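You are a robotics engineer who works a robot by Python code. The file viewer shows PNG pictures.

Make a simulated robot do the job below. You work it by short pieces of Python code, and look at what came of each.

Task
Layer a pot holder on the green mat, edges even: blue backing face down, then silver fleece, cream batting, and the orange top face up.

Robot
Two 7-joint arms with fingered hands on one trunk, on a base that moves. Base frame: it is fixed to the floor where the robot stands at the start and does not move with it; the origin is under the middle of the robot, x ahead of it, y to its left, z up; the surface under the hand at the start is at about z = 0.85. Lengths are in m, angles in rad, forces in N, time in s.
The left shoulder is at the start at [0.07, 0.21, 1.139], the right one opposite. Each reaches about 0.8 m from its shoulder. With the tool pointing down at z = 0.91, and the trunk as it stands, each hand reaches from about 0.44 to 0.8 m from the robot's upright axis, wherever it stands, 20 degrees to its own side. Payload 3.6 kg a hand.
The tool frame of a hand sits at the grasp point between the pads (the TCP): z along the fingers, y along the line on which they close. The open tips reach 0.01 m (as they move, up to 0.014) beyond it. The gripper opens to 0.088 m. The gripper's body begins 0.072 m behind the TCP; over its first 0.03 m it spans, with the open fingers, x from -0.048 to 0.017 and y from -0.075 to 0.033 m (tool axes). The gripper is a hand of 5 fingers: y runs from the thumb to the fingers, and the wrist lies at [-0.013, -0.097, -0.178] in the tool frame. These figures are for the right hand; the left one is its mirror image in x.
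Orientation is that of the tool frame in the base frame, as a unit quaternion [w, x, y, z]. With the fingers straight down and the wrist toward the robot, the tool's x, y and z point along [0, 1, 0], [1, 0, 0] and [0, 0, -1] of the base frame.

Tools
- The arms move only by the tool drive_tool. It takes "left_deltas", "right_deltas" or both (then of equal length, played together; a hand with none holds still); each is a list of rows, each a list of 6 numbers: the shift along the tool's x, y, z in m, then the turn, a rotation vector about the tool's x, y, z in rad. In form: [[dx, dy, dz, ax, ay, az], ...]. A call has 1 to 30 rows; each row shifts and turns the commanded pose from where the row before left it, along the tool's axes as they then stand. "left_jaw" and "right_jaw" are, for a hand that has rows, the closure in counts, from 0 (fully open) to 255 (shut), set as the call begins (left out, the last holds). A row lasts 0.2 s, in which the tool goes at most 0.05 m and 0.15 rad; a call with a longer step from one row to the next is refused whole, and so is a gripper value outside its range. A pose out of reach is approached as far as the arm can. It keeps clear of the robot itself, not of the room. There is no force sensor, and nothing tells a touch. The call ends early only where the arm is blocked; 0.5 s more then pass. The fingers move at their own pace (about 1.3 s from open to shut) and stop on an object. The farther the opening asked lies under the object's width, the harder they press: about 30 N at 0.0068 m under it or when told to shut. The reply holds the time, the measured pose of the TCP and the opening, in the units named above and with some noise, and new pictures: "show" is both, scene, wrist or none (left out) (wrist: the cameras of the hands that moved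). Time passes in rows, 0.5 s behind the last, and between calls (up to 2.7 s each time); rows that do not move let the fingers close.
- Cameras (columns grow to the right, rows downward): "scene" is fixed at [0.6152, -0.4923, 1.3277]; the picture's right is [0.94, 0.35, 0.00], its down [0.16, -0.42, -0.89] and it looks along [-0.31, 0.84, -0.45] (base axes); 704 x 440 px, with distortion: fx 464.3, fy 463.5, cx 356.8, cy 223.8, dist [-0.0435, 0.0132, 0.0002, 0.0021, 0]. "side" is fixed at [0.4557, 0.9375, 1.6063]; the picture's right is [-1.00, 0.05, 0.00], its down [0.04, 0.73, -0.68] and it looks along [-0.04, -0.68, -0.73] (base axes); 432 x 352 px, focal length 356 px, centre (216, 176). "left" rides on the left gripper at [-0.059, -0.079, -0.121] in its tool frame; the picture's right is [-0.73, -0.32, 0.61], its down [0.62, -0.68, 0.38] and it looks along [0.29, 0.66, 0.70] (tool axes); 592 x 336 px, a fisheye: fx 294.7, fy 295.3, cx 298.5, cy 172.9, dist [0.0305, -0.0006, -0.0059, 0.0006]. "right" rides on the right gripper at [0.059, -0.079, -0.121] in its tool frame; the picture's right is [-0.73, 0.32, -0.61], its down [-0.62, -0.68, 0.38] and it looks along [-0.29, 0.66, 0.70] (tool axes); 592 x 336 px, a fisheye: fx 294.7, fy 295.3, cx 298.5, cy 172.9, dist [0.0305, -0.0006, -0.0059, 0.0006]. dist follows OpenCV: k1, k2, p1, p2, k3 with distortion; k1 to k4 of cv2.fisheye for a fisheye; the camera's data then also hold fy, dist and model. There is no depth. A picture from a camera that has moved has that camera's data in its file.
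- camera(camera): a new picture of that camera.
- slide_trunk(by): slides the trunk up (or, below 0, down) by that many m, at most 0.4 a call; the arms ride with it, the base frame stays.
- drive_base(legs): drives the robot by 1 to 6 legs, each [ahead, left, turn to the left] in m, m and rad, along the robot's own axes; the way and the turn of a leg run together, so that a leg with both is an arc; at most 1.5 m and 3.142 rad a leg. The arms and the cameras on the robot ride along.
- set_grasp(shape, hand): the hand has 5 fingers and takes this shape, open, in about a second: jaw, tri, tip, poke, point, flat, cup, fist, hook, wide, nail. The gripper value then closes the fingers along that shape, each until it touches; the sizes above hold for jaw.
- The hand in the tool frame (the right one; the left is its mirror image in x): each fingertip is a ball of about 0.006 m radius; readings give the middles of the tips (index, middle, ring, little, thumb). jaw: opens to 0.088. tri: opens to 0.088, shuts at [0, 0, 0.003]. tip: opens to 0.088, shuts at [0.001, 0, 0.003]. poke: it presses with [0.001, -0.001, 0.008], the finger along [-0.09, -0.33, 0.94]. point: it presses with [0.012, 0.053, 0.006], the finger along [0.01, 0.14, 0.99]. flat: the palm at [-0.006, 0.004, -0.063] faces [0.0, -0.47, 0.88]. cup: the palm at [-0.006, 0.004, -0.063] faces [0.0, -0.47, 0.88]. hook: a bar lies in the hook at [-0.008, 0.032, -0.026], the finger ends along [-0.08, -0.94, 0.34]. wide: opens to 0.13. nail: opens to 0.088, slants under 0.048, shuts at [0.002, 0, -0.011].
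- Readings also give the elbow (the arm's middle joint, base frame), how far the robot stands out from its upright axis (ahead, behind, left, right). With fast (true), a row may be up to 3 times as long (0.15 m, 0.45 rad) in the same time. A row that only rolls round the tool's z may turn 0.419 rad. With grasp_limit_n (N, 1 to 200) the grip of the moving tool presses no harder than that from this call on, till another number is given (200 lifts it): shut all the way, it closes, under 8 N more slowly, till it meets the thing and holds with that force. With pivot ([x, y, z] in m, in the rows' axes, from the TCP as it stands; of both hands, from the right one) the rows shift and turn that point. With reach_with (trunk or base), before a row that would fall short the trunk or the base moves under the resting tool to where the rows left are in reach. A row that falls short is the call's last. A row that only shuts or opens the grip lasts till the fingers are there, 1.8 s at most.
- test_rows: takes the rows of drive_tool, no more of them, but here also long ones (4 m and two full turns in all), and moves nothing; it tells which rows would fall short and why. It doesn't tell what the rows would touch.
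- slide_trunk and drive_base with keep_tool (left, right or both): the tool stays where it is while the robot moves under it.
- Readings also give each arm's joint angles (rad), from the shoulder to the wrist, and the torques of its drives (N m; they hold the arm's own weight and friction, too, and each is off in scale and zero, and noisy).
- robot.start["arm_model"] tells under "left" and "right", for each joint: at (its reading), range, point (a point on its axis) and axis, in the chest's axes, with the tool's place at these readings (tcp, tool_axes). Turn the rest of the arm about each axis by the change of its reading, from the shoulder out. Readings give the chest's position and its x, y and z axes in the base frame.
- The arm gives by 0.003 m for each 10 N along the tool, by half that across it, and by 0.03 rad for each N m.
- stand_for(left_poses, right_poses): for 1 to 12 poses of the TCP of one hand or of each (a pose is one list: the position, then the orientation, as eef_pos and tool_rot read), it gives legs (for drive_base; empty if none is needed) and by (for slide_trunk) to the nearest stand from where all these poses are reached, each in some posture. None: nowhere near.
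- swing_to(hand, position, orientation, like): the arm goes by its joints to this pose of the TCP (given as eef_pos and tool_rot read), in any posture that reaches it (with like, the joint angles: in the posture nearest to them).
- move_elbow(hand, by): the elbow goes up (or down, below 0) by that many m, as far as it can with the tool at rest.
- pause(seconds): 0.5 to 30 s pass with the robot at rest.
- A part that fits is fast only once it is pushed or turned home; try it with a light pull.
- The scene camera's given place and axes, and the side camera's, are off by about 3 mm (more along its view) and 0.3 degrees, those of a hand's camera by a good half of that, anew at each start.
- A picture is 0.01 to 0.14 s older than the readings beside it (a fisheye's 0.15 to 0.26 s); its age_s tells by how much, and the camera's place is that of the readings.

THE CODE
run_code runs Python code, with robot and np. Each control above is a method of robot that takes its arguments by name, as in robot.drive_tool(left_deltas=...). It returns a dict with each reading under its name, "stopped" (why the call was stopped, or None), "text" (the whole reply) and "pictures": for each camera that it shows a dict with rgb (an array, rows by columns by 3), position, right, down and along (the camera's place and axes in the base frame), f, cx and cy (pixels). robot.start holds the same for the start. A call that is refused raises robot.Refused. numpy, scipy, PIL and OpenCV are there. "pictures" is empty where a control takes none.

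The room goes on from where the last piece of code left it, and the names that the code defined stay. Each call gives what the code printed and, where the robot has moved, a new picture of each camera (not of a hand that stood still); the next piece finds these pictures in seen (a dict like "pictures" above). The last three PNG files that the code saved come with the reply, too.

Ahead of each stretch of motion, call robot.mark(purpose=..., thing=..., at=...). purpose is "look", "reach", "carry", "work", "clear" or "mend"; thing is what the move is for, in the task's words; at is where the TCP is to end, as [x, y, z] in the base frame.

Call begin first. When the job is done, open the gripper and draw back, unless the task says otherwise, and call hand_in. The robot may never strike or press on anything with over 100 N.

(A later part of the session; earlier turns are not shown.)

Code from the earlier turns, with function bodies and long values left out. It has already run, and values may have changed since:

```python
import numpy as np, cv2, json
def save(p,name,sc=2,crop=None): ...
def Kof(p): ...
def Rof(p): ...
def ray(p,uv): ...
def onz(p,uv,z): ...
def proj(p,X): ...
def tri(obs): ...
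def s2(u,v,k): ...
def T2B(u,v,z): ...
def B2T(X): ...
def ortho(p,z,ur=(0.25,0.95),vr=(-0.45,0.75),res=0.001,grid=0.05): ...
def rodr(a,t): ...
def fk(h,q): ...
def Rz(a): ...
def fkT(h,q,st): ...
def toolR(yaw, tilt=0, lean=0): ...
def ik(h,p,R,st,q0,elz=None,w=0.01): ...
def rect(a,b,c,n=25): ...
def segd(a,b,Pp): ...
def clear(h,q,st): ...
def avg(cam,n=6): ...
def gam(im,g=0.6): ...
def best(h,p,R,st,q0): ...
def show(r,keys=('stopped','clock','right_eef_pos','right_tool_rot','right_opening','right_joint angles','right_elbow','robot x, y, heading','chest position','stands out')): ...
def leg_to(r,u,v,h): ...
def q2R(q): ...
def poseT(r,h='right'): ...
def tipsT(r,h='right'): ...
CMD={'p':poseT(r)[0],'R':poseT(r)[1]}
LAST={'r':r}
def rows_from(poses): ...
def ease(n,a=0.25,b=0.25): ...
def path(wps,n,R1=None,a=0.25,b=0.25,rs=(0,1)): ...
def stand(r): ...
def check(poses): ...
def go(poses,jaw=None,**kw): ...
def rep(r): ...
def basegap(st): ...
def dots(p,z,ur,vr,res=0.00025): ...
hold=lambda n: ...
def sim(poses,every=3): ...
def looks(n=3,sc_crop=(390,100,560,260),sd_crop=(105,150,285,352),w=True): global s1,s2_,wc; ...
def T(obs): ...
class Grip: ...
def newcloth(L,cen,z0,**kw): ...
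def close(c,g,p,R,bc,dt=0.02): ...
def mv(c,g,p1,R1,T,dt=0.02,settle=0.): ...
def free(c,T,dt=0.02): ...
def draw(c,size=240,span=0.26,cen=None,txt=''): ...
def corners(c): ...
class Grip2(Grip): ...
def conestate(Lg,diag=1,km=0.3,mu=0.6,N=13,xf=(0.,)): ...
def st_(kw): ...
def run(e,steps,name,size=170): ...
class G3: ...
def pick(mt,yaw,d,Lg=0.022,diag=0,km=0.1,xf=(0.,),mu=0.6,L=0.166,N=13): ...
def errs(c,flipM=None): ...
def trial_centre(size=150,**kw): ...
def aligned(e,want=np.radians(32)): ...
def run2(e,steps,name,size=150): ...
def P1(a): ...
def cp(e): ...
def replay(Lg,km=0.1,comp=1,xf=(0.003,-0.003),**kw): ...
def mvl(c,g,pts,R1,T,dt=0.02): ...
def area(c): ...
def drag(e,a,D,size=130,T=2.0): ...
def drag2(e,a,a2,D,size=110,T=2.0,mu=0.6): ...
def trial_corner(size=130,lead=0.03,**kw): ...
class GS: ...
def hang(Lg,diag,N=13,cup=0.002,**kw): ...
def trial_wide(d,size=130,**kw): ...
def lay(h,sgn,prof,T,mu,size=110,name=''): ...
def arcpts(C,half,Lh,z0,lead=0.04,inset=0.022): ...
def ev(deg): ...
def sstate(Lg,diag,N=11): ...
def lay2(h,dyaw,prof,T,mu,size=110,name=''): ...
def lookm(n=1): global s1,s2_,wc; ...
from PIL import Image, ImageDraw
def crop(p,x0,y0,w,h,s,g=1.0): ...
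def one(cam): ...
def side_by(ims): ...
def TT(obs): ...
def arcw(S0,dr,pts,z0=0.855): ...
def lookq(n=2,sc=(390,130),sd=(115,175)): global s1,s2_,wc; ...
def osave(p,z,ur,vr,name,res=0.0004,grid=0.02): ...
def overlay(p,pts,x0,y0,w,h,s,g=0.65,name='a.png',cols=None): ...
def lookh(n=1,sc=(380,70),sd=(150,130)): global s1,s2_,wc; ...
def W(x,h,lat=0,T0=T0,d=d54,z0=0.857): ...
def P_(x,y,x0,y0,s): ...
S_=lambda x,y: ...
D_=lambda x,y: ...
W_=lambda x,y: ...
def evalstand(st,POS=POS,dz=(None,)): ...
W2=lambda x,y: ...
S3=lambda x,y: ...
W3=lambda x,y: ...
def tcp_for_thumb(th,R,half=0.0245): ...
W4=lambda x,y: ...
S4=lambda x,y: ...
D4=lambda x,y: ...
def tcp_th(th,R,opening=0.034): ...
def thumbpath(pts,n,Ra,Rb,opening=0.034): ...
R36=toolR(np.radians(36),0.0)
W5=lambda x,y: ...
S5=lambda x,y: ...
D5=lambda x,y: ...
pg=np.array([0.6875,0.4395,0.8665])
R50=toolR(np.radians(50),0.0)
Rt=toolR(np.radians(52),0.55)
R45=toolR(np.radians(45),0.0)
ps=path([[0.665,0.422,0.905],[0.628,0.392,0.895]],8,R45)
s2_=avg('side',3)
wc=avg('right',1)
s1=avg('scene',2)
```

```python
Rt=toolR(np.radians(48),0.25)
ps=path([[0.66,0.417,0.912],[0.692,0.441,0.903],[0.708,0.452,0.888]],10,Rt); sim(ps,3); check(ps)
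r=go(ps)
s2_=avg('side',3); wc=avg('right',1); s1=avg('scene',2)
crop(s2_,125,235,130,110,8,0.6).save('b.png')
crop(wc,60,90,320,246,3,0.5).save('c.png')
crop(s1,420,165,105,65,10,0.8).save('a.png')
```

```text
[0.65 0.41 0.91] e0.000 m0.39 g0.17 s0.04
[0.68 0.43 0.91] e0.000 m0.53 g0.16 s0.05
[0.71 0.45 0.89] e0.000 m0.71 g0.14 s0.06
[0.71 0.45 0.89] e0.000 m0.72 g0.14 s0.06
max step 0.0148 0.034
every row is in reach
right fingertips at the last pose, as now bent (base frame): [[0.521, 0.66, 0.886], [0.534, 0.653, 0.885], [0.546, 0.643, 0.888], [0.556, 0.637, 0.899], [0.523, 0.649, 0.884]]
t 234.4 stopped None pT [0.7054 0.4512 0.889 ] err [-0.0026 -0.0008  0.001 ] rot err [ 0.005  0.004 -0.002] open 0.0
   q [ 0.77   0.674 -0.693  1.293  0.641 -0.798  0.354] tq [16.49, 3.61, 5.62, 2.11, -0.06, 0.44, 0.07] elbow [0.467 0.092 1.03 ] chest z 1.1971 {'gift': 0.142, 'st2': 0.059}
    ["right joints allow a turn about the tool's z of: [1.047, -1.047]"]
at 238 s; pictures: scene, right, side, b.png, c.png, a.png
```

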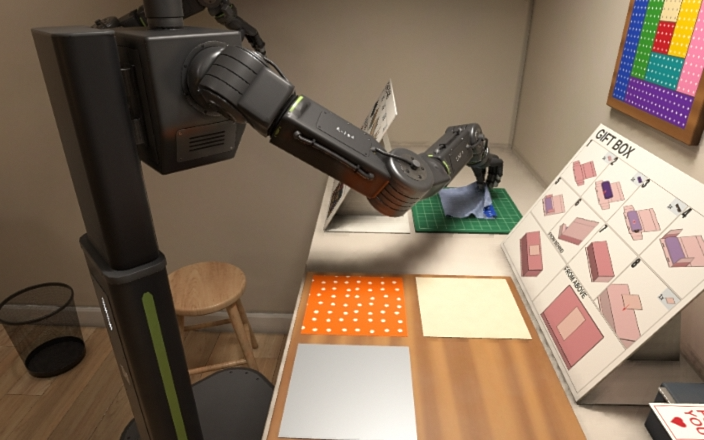

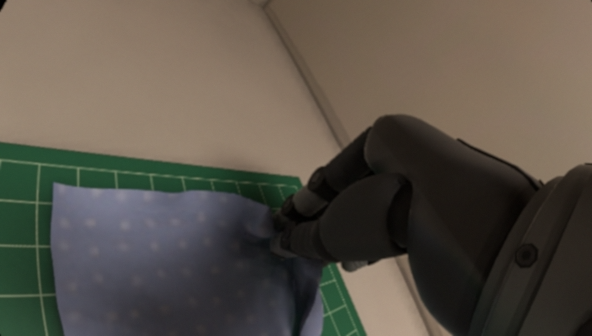

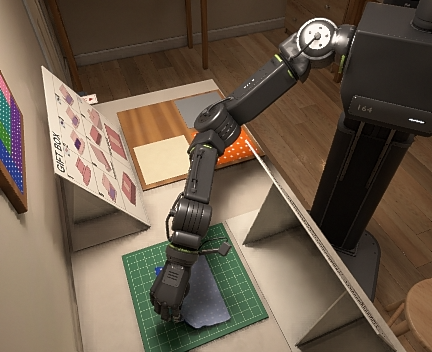

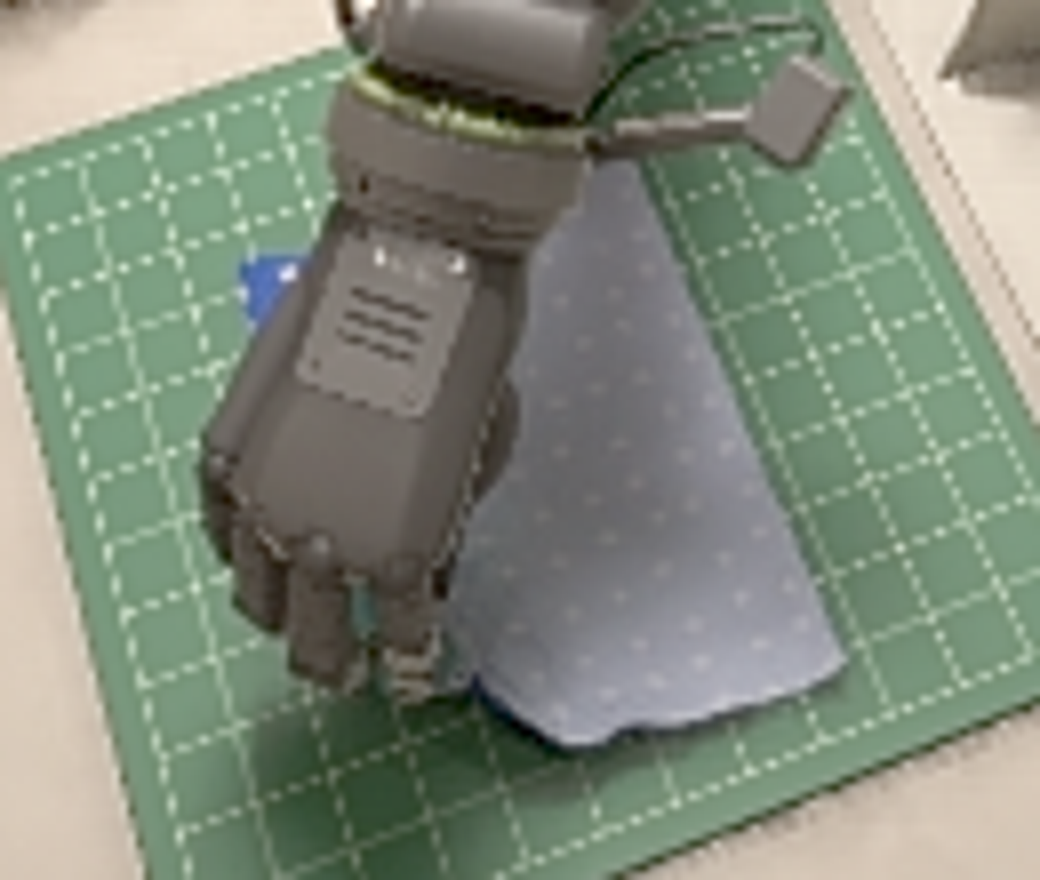

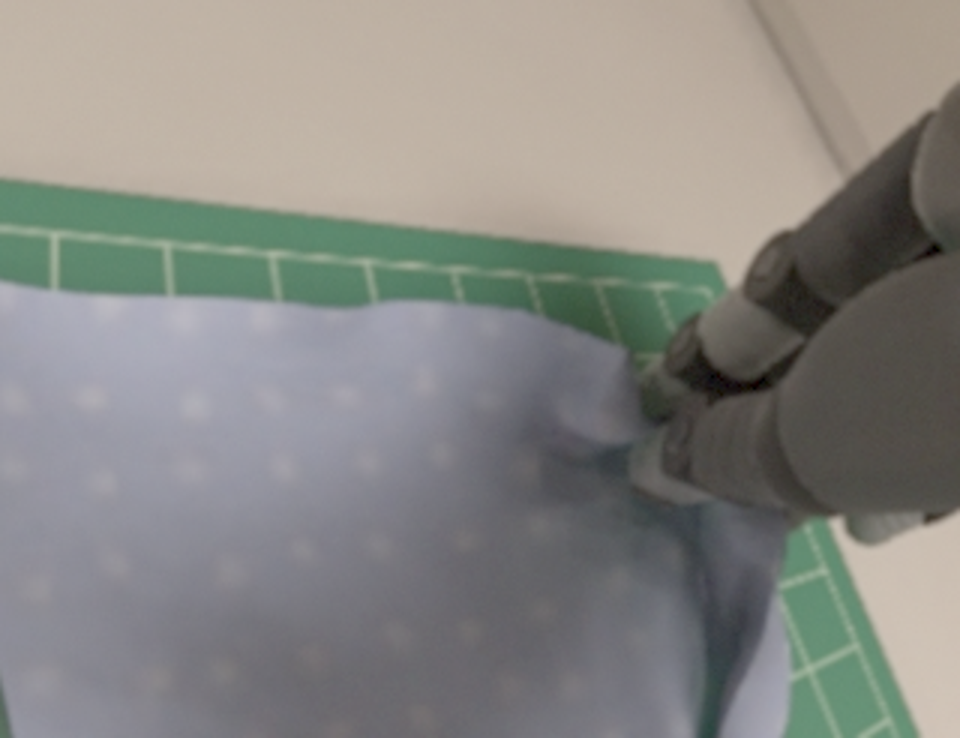

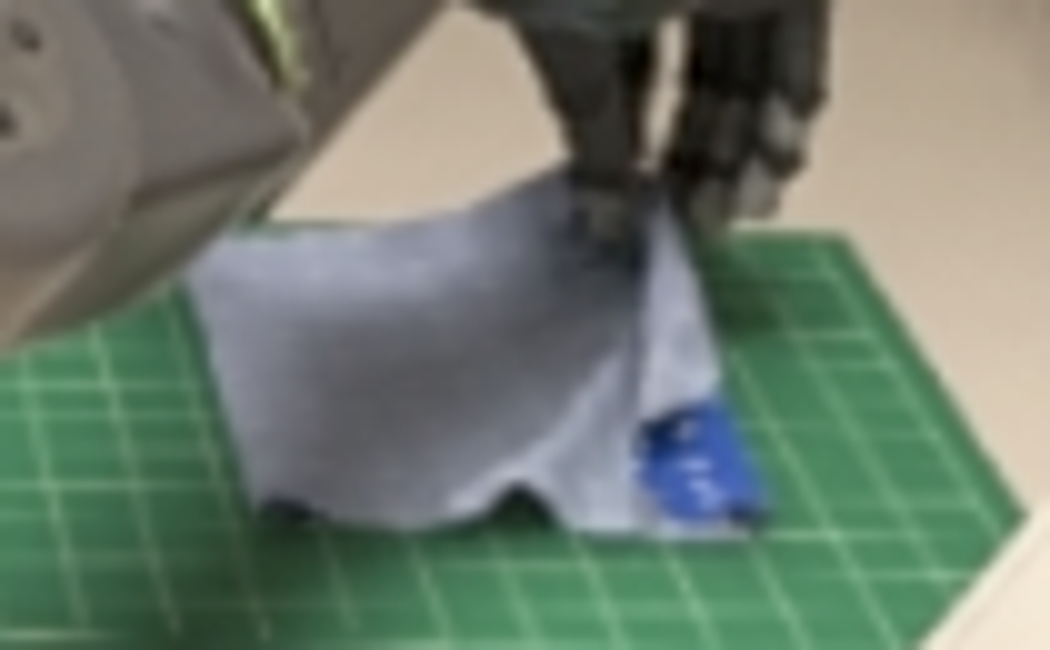

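```python
s2_=avg('side',6); wc=avg('right',6); s1=avg('scene',6)
S6=lambda x,y:(s1,P_(x,y,420,165,10)); D6=lambda x,y:(s2_,P_(x,y,125,235,8))
XD=B2T(onz(s1,S6(258,515)[1],0.859)).ravel(); XA=T([D6(848,662),(wc,(53,183.5))])[0]
pin=np.array([0.7054,0.4512,0.886]); print(XD,XA,np.linalg.norm(XD-pin),np.linalg.norm(XA-pin))
print('Cfold',B2T(onz(s1,S6(768,520)[1],0.862)).round(3),B2T(onz(s2_,D6(240,258)[1],0.862)).round(3))
im=np.array(wc['rgb'],float)[150:336,40:340]; l=im.mean(2); bl=cv2.GaussianBlur(l,(0,0),7); hp=cv2.GaussianBlur(l,(0,0),0.8)/bl
g=np.clip(im/bl[...,None]*110,0,255); g=np.clip((g-110)*3+120,0,255)
Image.fromarray(g.astype(np.uint8)).resize((1500,930),Image.BICUBIC).save('a.png')
crop(wc,230,180,110,120,8,0.45).save('b.png')
crop(s2_,150,300,50,40,20,0.5).save('c.png')
```

```text
[0.5999 0.3198 0.859 ] [0.598 0.486 0.861] 0.17071265859837007 0.11563217545302869
Cfold [[0.717 0.315 0.862]] [[0.714 0.315 0.862]]
at 251 s; pictures: a.png, b.png, c.png
```

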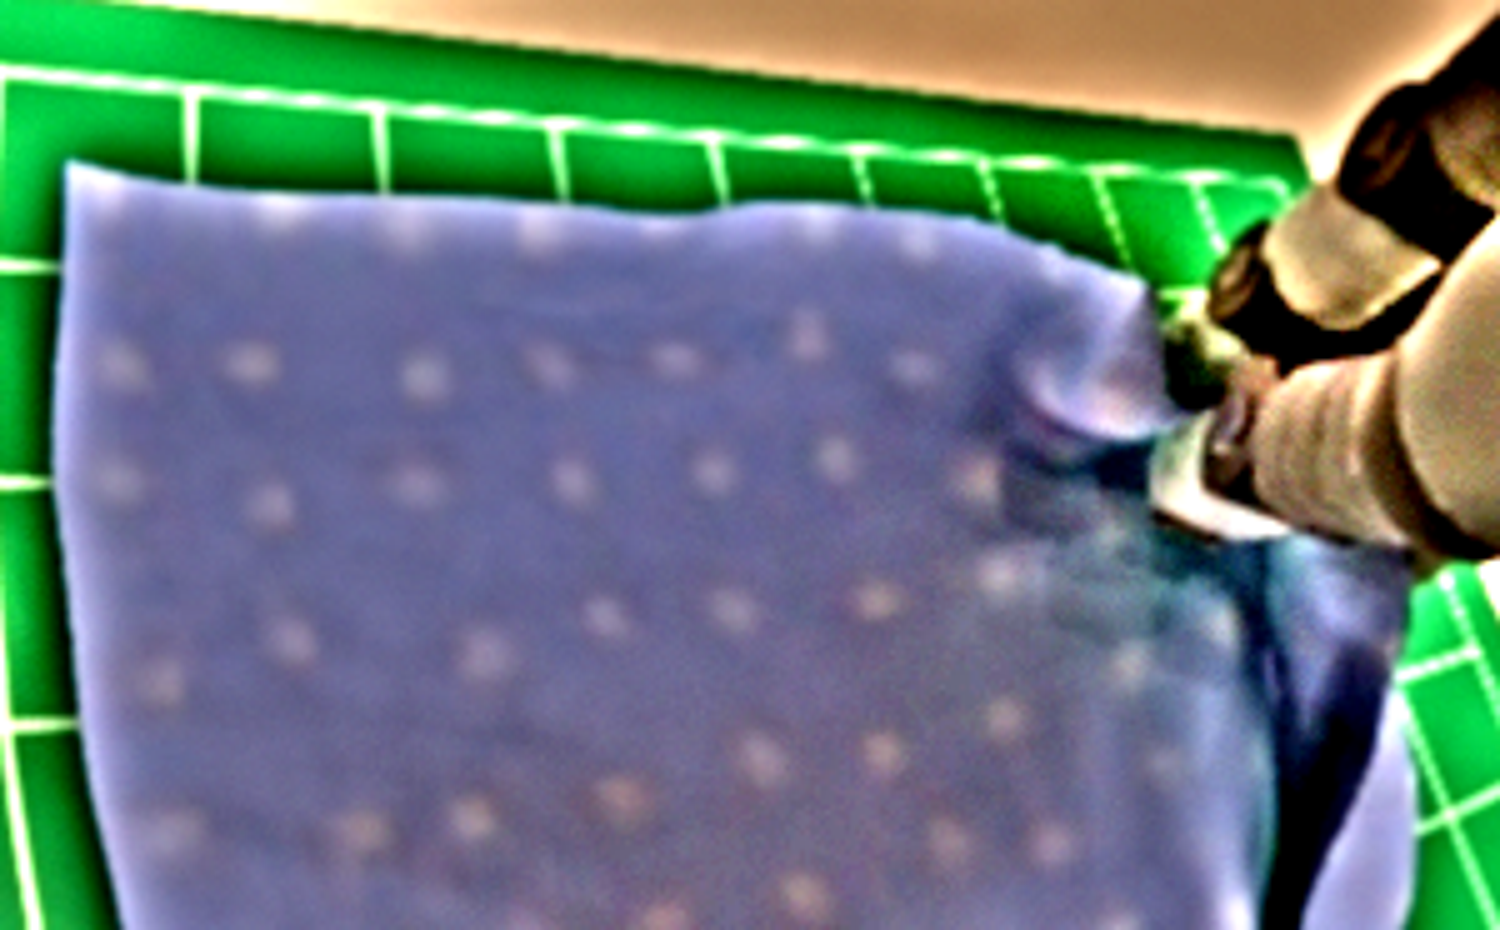

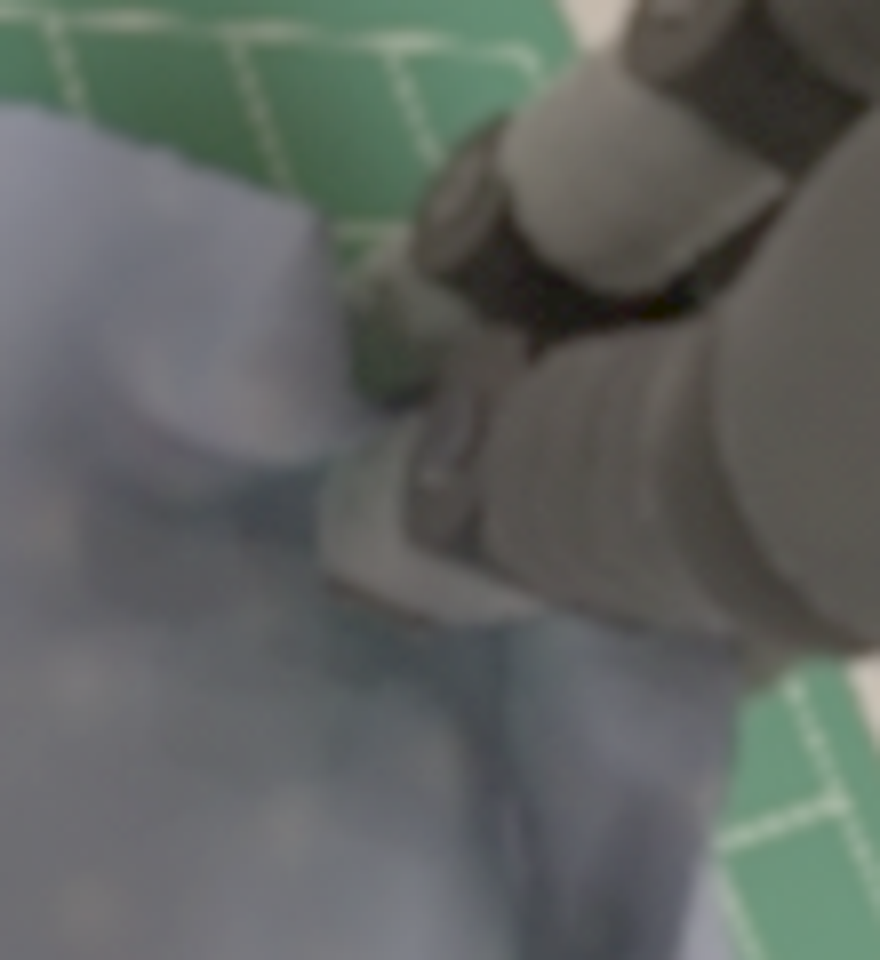

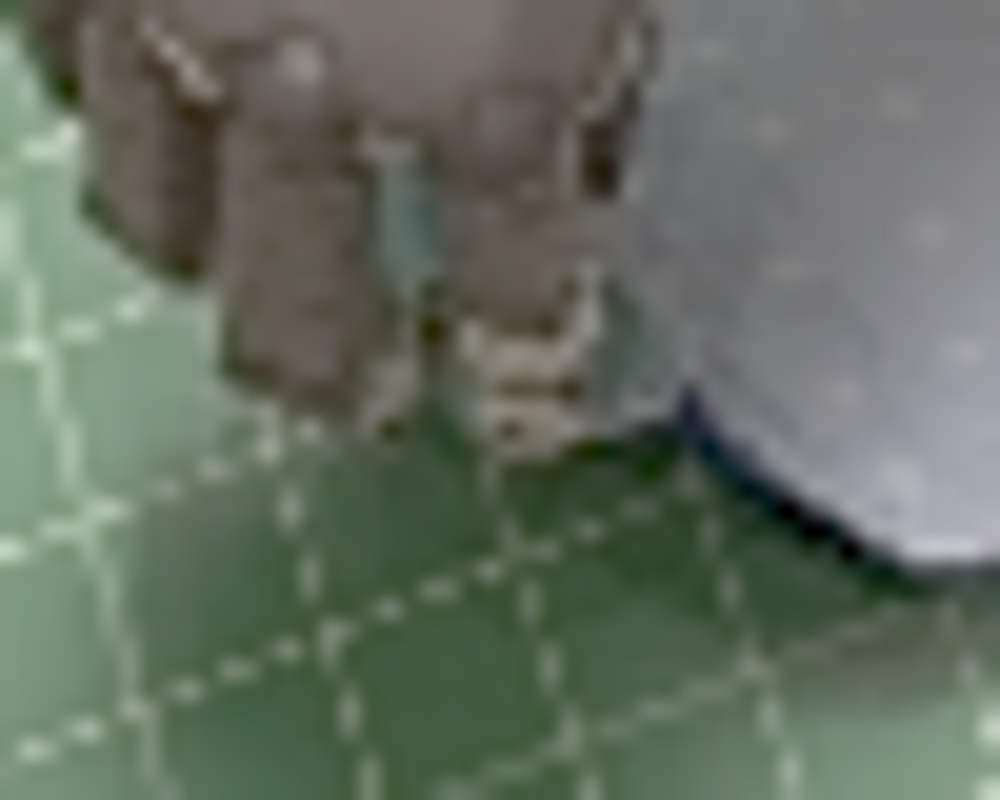

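```python
Rt=toolR(np.radians(56),0.9)
ps=path([[0.703,0.449,0.912]],7,Rt); sim(ps,2); check(ps)
q,e,er,pts=ik('right',ps[-1][0],Rt,stand(r),np.array(r['right_joint angles'])); print(pts.round(3))
for nm,X in [('cam',[0.059,-0.079,-0.121]),('body',[0,-0.075,-0.072]),('body2',[0,-0.095,-0.11]),('wrist low',[-0.013,-0.14,-0.16])]: print(nm,(ps[-1][0]+Rt@np.array(X)).round(3))
```

```text
[0.71 0.45 0.89] e0.000 m0.79 g0.13 s0.07
[0.71 0.45 0.9 ] e0.000 m1.08 g0.12 s0.07
[0.7  0.45 0.91] e0.000 m1.06 g0.10 s0.07
[0.7  0.45 0.91] e0.000 m1.05 g0.09 s0.07
max step 0.0047 0.127
every row is in reach
right fingertips at the last pose, as now bent (base frame): [[0.517, 0.655, 0.913], [0.53, 0.652, 0.911], [0.543, 0.643, 0.911], [0.553, 0.632, 0.919], [0.521, 0.648, 0.906]]
[[0.157 0.129 1.197]
 [0.205 0.08  1.197]
 [0.266 0.063 1.131]
 [0.422 0.048 0.981]
 [0.491 0.113 0.956]
 [0.602 0.277 0.947]
 [0.633 0.322 0.945]]
cam [0.574 0.363 0.925]
body [0.645 0.364 0.898]
body2 [0.622 0.329 0.906]
wrist low [0.595 0.266 0.902]
at 255 s; pictures: scene, side
```

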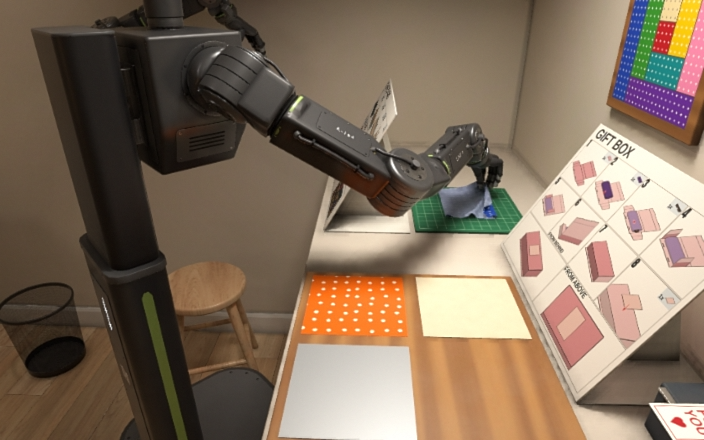

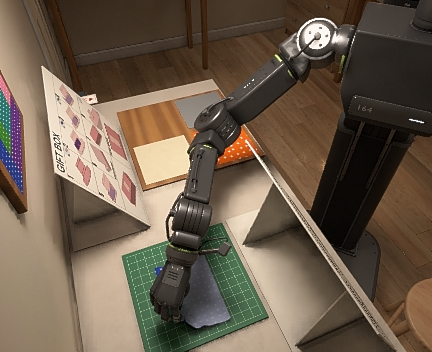

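```python
print(CMD)
lookq(3)
```

```text
{'p': array([0.708, 0.452, 0.888]), 'R': array([[-0.7431,  0.6483,  0.1655],
       [ 0.6691,  0.72  ,  0.1839],
       [ 0.    ,  0.2474, -0.9689]])}
at 263 s; pictures: a.png, b.png, c.png
```

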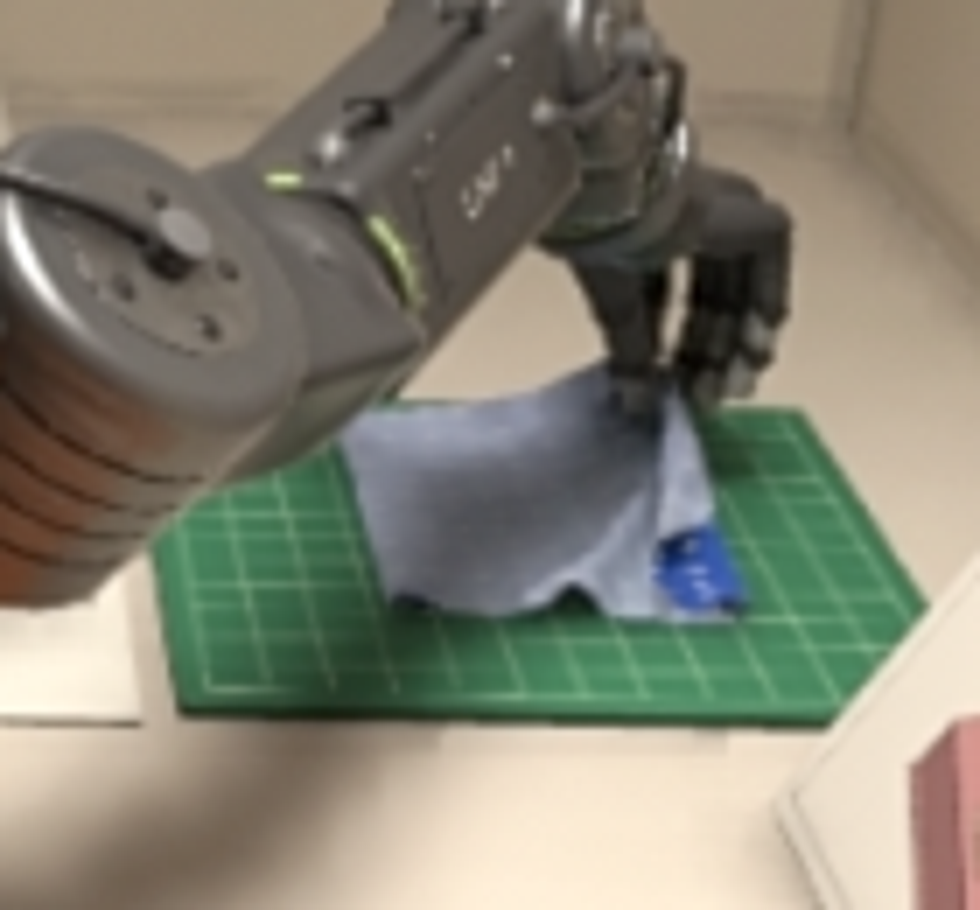

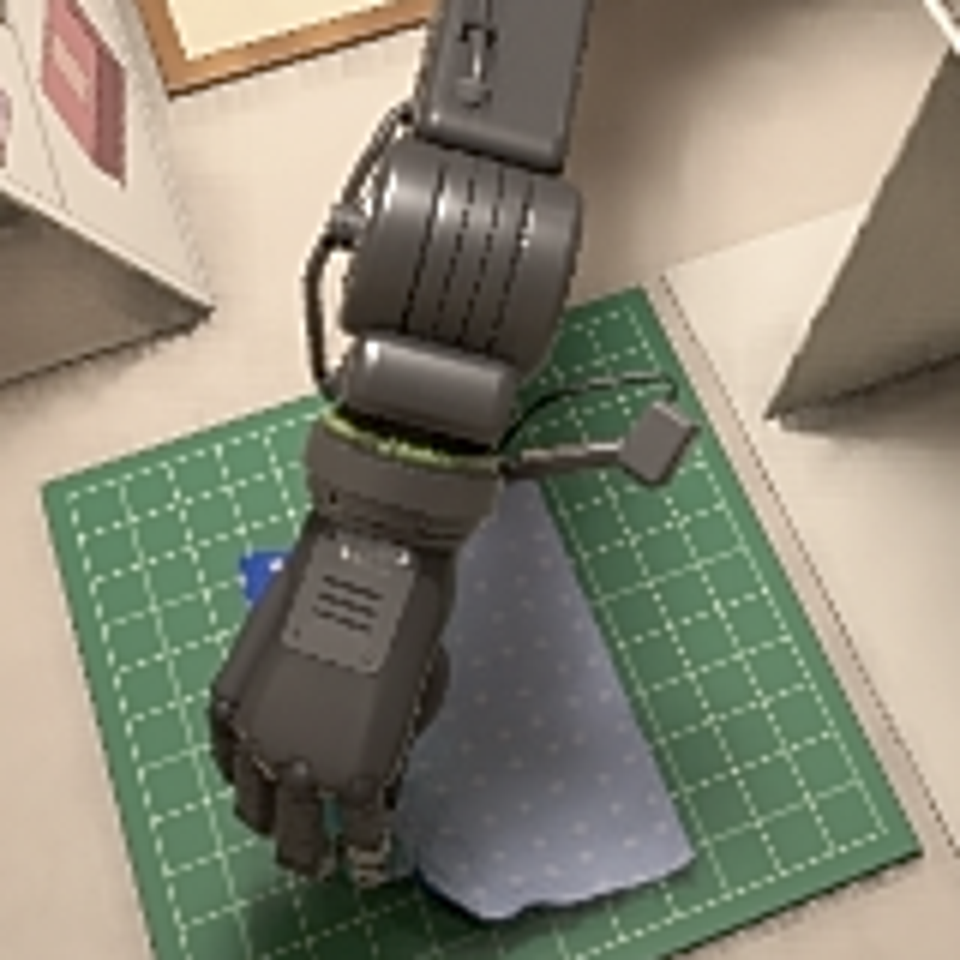

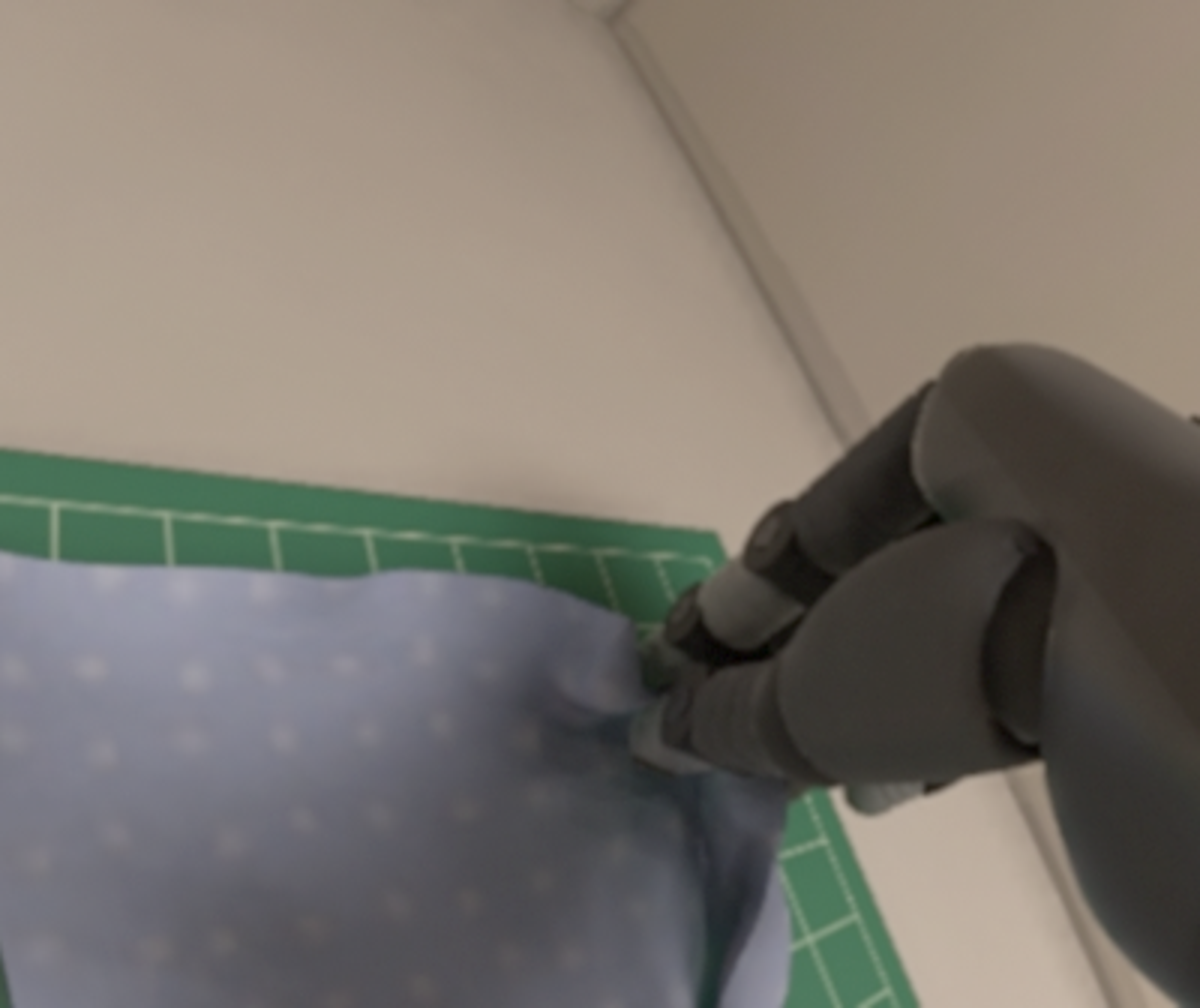

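```python
robot.mark(purpose='mend',thing='blue backing',at=T2B(0.703,0.449,0.912).round(3).tolist())
ps=path([[0.703,0.449,0.912]],7,toolR(np.radians(56),0.9))
check(ps)
r=go(ps)
lookq(4,sd=(115,200))
crop(s2_,135,260,100,85,10,0.8).save('b.png')
```

```text
max step 0.0047 0.127
every row is in reach
right fingertips at the last pose, as now bent (base frame): [[0.517, 0.655, 0.913], [0.53, 0.652, 0.911], [0.543, 0.643, 0.911], [0.553, 0.632, 0.919], [0.521, 0.648, 0.906]]
t 265.5 stopped None pT [0.7006 0.4472 0.9128] err [-0.0024 -0.0018  0.0008] rot err [ 0.007  0.003 -0.003] open 0.0
   q [ 0.419  0.661 -0.445  1.365  0.316 -0.005  0.435] tq [12.52, 5.24, 5.59, 2.64, -0.04, 0.5, 0.06] elbow [0.421 0.044 0.982] chest z 1.1958 {'gift': 0.098, 'st2': 0.059}
    ["right joints allow a turn about the tool's z of: [0.873, -4.887]"]
at 265 s; pictures: scene, right, side, a.png, c.png, b.png
```

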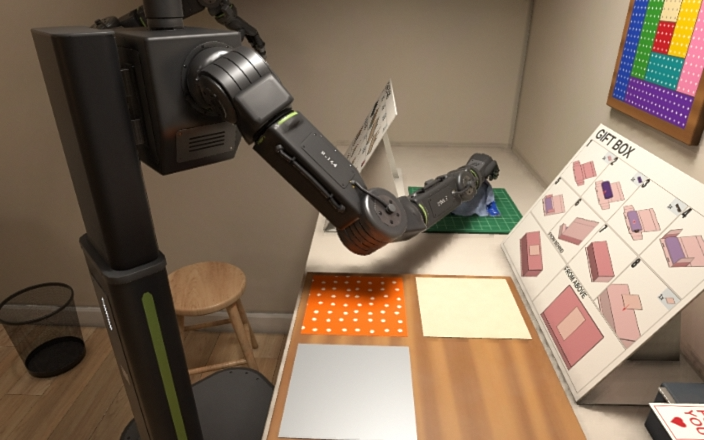

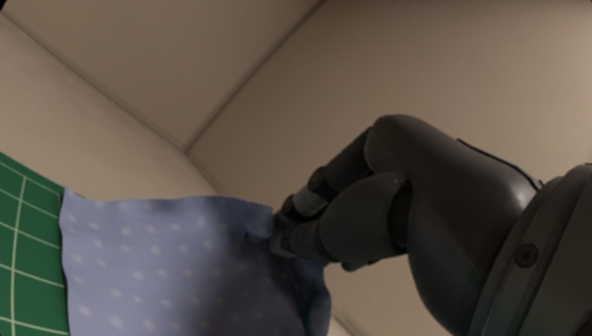

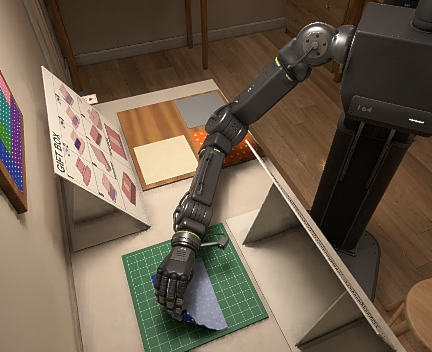

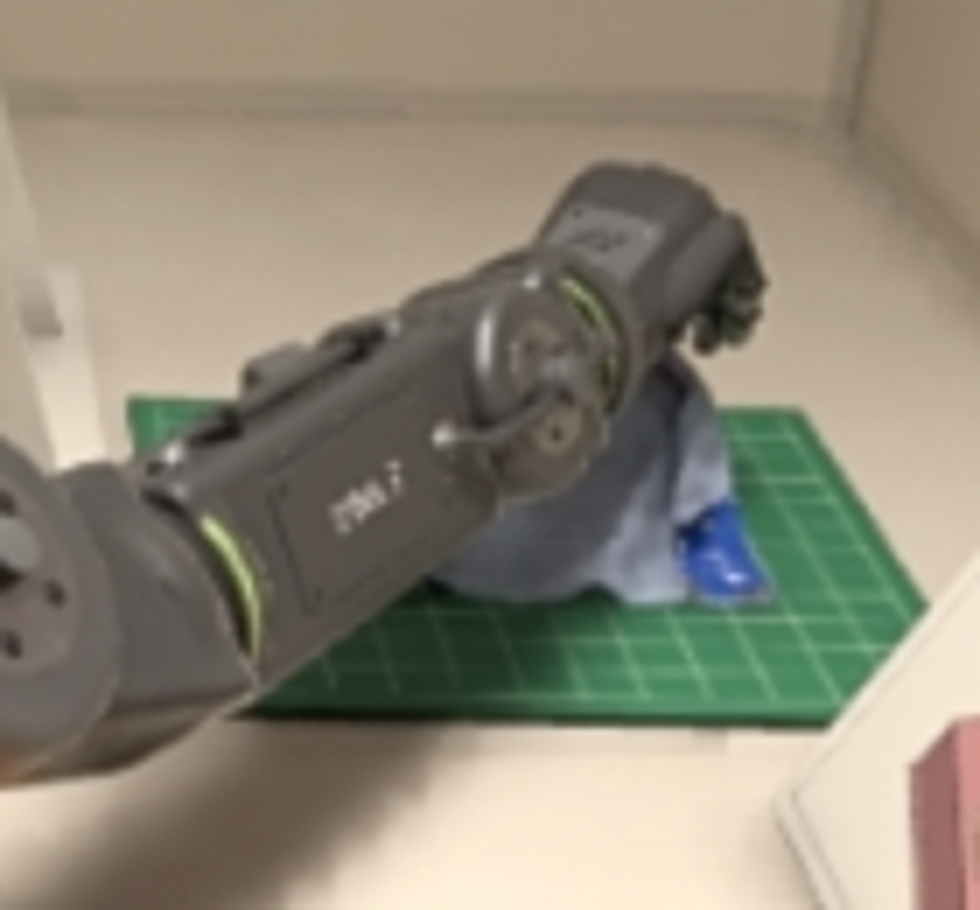

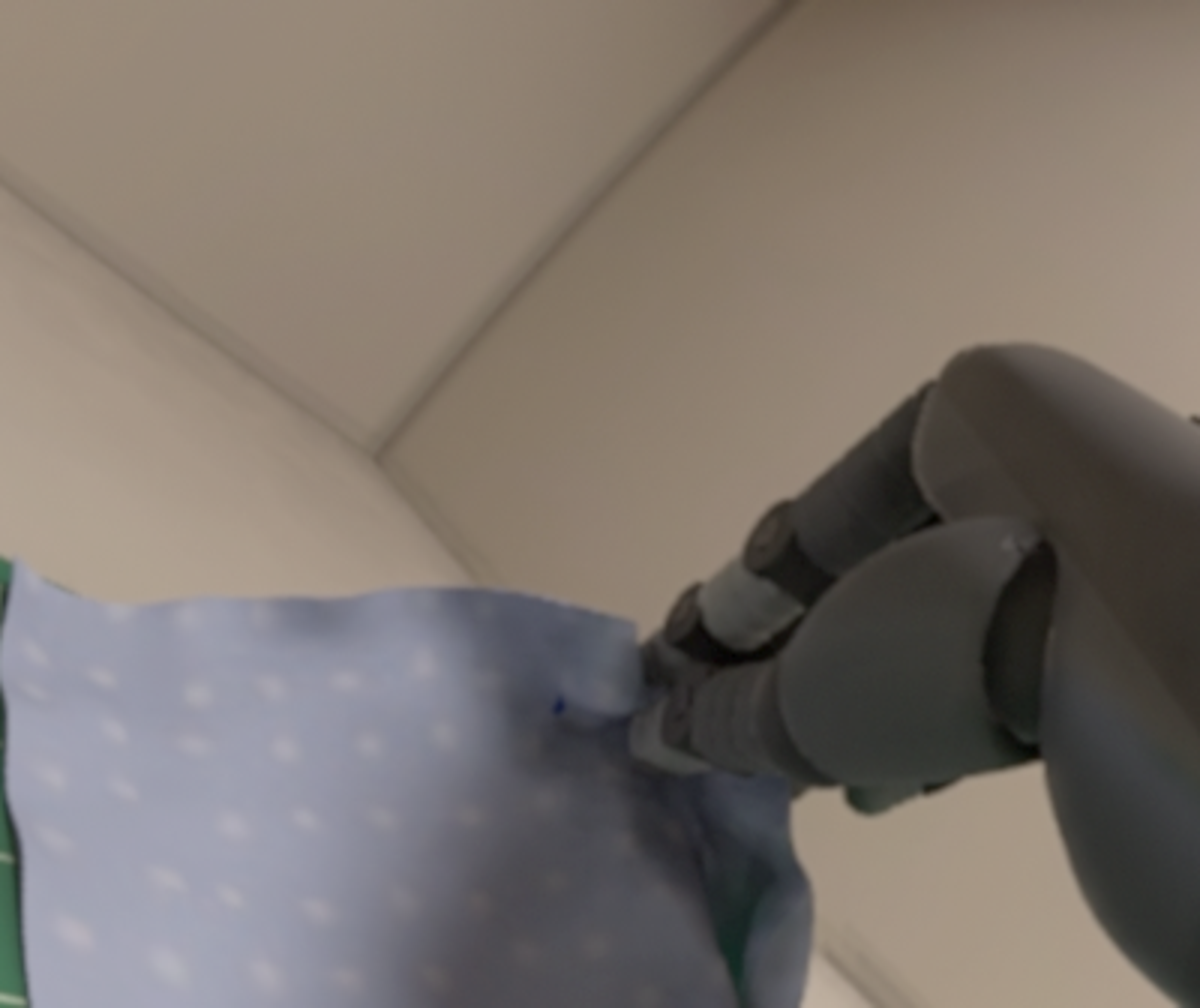

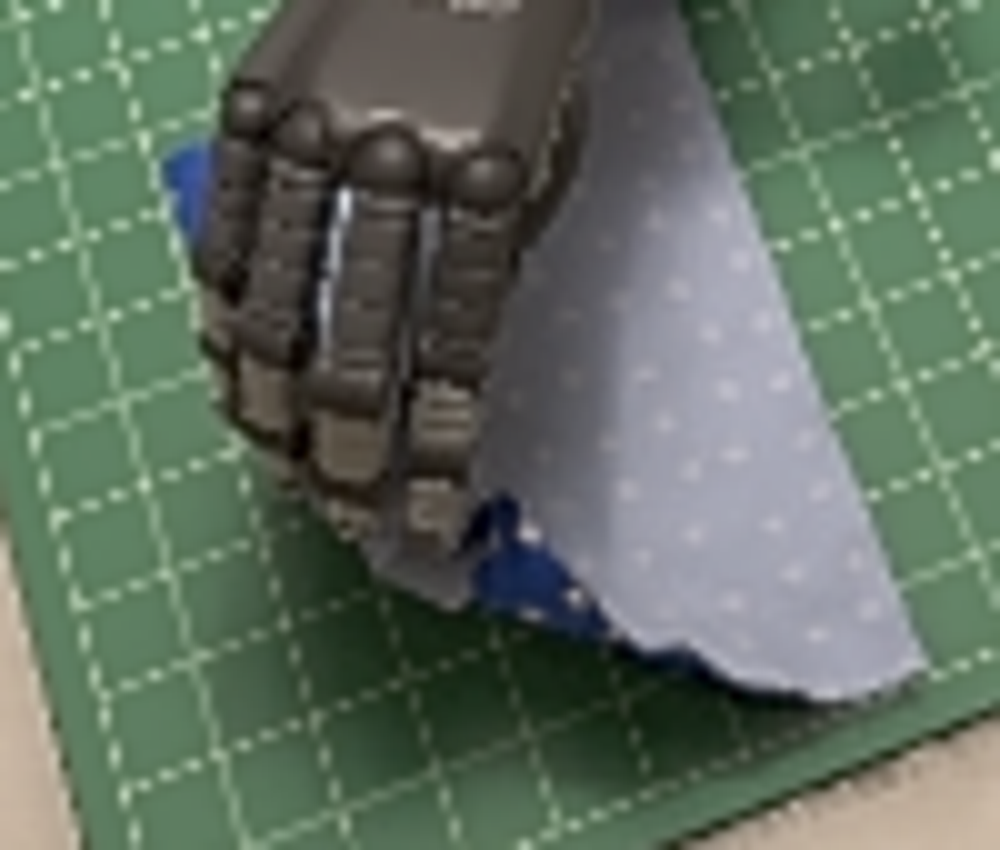

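```python
s1=avg('scene',8); s2_=avg('side',10); wc=avg('right',6)
for q in [(610,635),(560,570),(505,495),(580,600),(690,660),(540,620)]:
    print(q,T([(s2_,P_(*q,135,260,10)),(wc,P_(558,705,60,0,3))]))
print('A',T([(s2_,P_(925,665,135,260,10)),(wc,P_(15,562,60,0,3))]))
print(tipsT(LAST['r']))
crop(s2_,160,295,60,45,18,0.6).save('b.png')
crop(wc,180,170,170,166,7,0.5).save('c.png')
```

```text
(610, 635) (array([0.681, 0.469, 0.892]), [0.0152, 0.0152])
(560, 570) (array([0.682, 0.46 , 0.895]), [0.0079, 0.0079])
(505, 495) (array([0.682, 0.45 , 0.898]), [0.0005, 0.0005])
(580, 600) (array([0.682, 0.464, 0.894]), [0.011, 0.011])
(690, 660) (array([0.673, 0.473, 0.892]), [0.0233, 0.0233])
(540, 620) (array([0.689, 0.467, 0.893]), [0.0084, 0.0084])
A (array([0.612, 0.499, 0.859]), [0.0011, 0.0011])
[[0.6993 0.4544 0.9127]
 [0.7109 0.447  0.911 ]
 [0.7202 0.4338 0.9107]
 [0.7263 0.4211 0.9193]
 [0.7013 0.4464 0.9058]]
at 265 s; pictures: b.png, c.png
```

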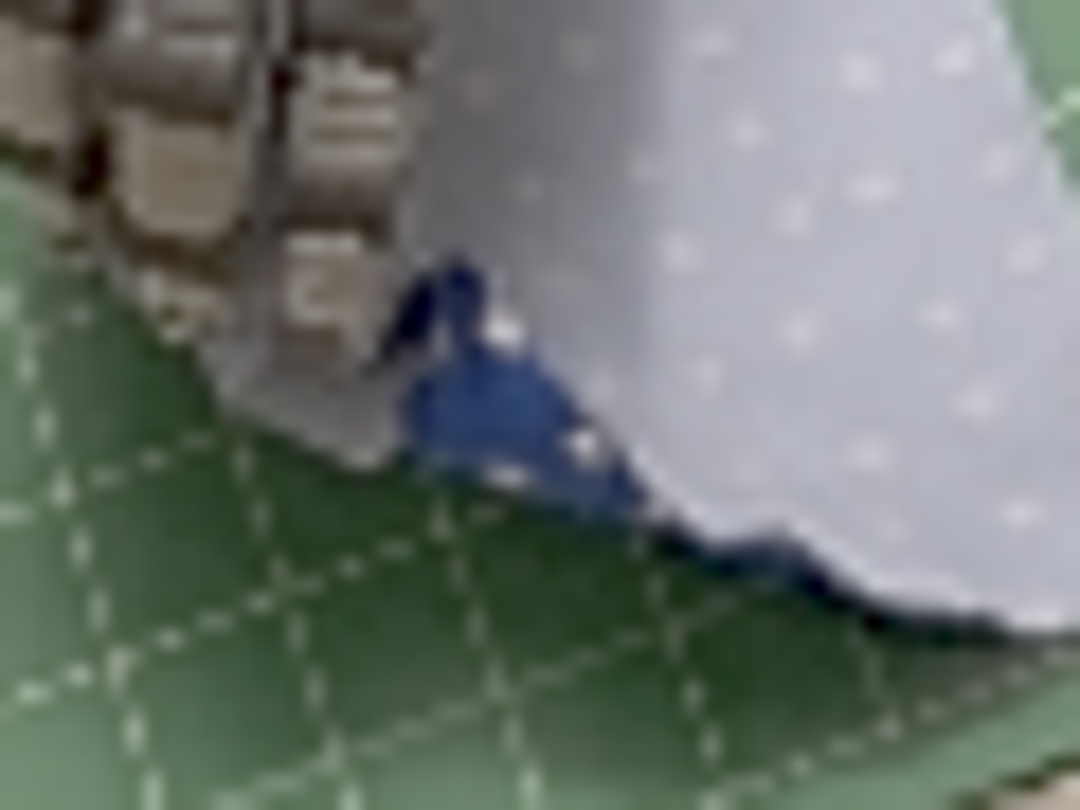

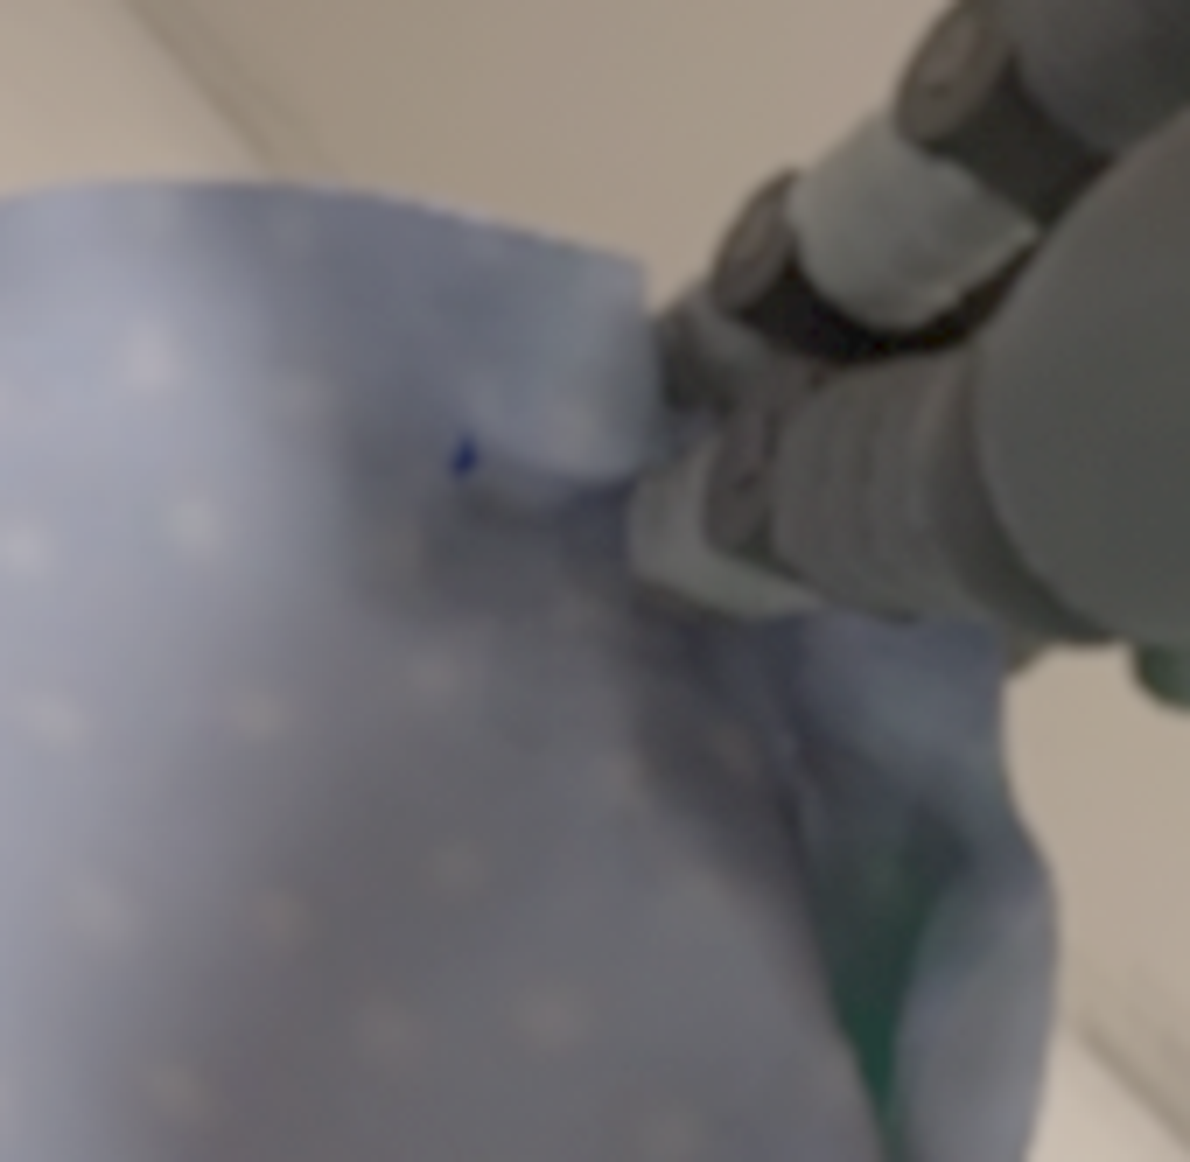

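```python
crop(s1,455,165,60,60,16,0.7).save('a.png')
osave(s2_,0.856,(0.55,0.80),(0.27,0.53),'b.png',res=0.0003)
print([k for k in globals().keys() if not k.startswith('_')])
```

```text
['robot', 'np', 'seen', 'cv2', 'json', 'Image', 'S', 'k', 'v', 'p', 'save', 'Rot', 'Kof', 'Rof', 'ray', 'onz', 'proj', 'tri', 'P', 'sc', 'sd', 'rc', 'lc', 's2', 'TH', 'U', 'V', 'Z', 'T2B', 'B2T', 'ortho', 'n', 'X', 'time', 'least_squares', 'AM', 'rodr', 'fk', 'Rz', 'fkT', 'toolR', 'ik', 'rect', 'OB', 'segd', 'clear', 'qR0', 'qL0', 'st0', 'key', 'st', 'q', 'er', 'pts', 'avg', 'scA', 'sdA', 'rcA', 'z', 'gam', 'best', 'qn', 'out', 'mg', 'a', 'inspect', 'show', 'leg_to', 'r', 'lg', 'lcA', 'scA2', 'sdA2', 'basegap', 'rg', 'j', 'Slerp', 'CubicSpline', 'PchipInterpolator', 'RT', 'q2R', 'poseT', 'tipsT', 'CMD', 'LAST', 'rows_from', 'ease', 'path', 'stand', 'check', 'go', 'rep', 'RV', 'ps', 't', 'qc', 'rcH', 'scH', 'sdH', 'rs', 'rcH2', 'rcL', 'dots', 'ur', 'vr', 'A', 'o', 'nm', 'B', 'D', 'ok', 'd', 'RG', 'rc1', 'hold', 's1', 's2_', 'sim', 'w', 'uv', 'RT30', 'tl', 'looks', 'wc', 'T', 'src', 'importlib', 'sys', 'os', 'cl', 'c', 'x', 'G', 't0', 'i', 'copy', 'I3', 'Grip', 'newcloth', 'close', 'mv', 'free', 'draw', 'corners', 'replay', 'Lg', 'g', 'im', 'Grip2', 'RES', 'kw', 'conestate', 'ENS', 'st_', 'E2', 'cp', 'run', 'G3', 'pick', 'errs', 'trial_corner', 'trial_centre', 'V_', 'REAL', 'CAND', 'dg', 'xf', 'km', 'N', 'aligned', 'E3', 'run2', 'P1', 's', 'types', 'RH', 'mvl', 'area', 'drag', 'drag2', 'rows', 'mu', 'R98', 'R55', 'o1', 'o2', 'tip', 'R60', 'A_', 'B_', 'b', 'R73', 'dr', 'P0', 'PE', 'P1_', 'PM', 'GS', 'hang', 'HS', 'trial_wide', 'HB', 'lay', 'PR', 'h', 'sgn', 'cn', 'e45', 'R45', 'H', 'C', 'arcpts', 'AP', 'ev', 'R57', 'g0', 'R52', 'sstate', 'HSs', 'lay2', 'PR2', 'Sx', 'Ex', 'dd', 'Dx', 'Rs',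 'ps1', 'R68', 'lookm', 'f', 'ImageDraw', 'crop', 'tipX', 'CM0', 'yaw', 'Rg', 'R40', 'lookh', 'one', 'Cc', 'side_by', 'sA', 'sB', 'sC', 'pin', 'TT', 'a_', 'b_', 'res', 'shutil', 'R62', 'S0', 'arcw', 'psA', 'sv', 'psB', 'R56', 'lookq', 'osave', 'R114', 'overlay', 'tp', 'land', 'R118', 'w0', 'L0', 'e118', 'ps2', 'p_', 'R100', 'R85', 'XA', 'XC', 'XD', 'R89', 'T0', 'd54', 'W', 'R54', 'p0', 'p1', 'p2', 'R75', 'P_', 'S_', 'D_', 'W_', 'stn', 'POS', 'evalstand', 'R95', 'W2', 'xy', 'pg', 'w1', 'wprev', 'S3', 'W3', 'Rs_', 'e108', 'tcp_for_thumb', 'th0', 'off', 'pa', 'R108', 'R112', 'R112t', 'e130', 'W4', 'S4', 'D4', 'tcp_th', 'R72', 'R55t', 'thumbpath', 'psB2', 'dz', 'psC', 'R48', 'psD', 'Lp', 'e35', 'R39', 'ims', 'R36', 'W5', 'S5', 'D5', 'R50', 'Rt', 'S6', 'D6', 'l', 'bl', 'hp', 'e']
at 265 s; pictures: a.png, b.png
```

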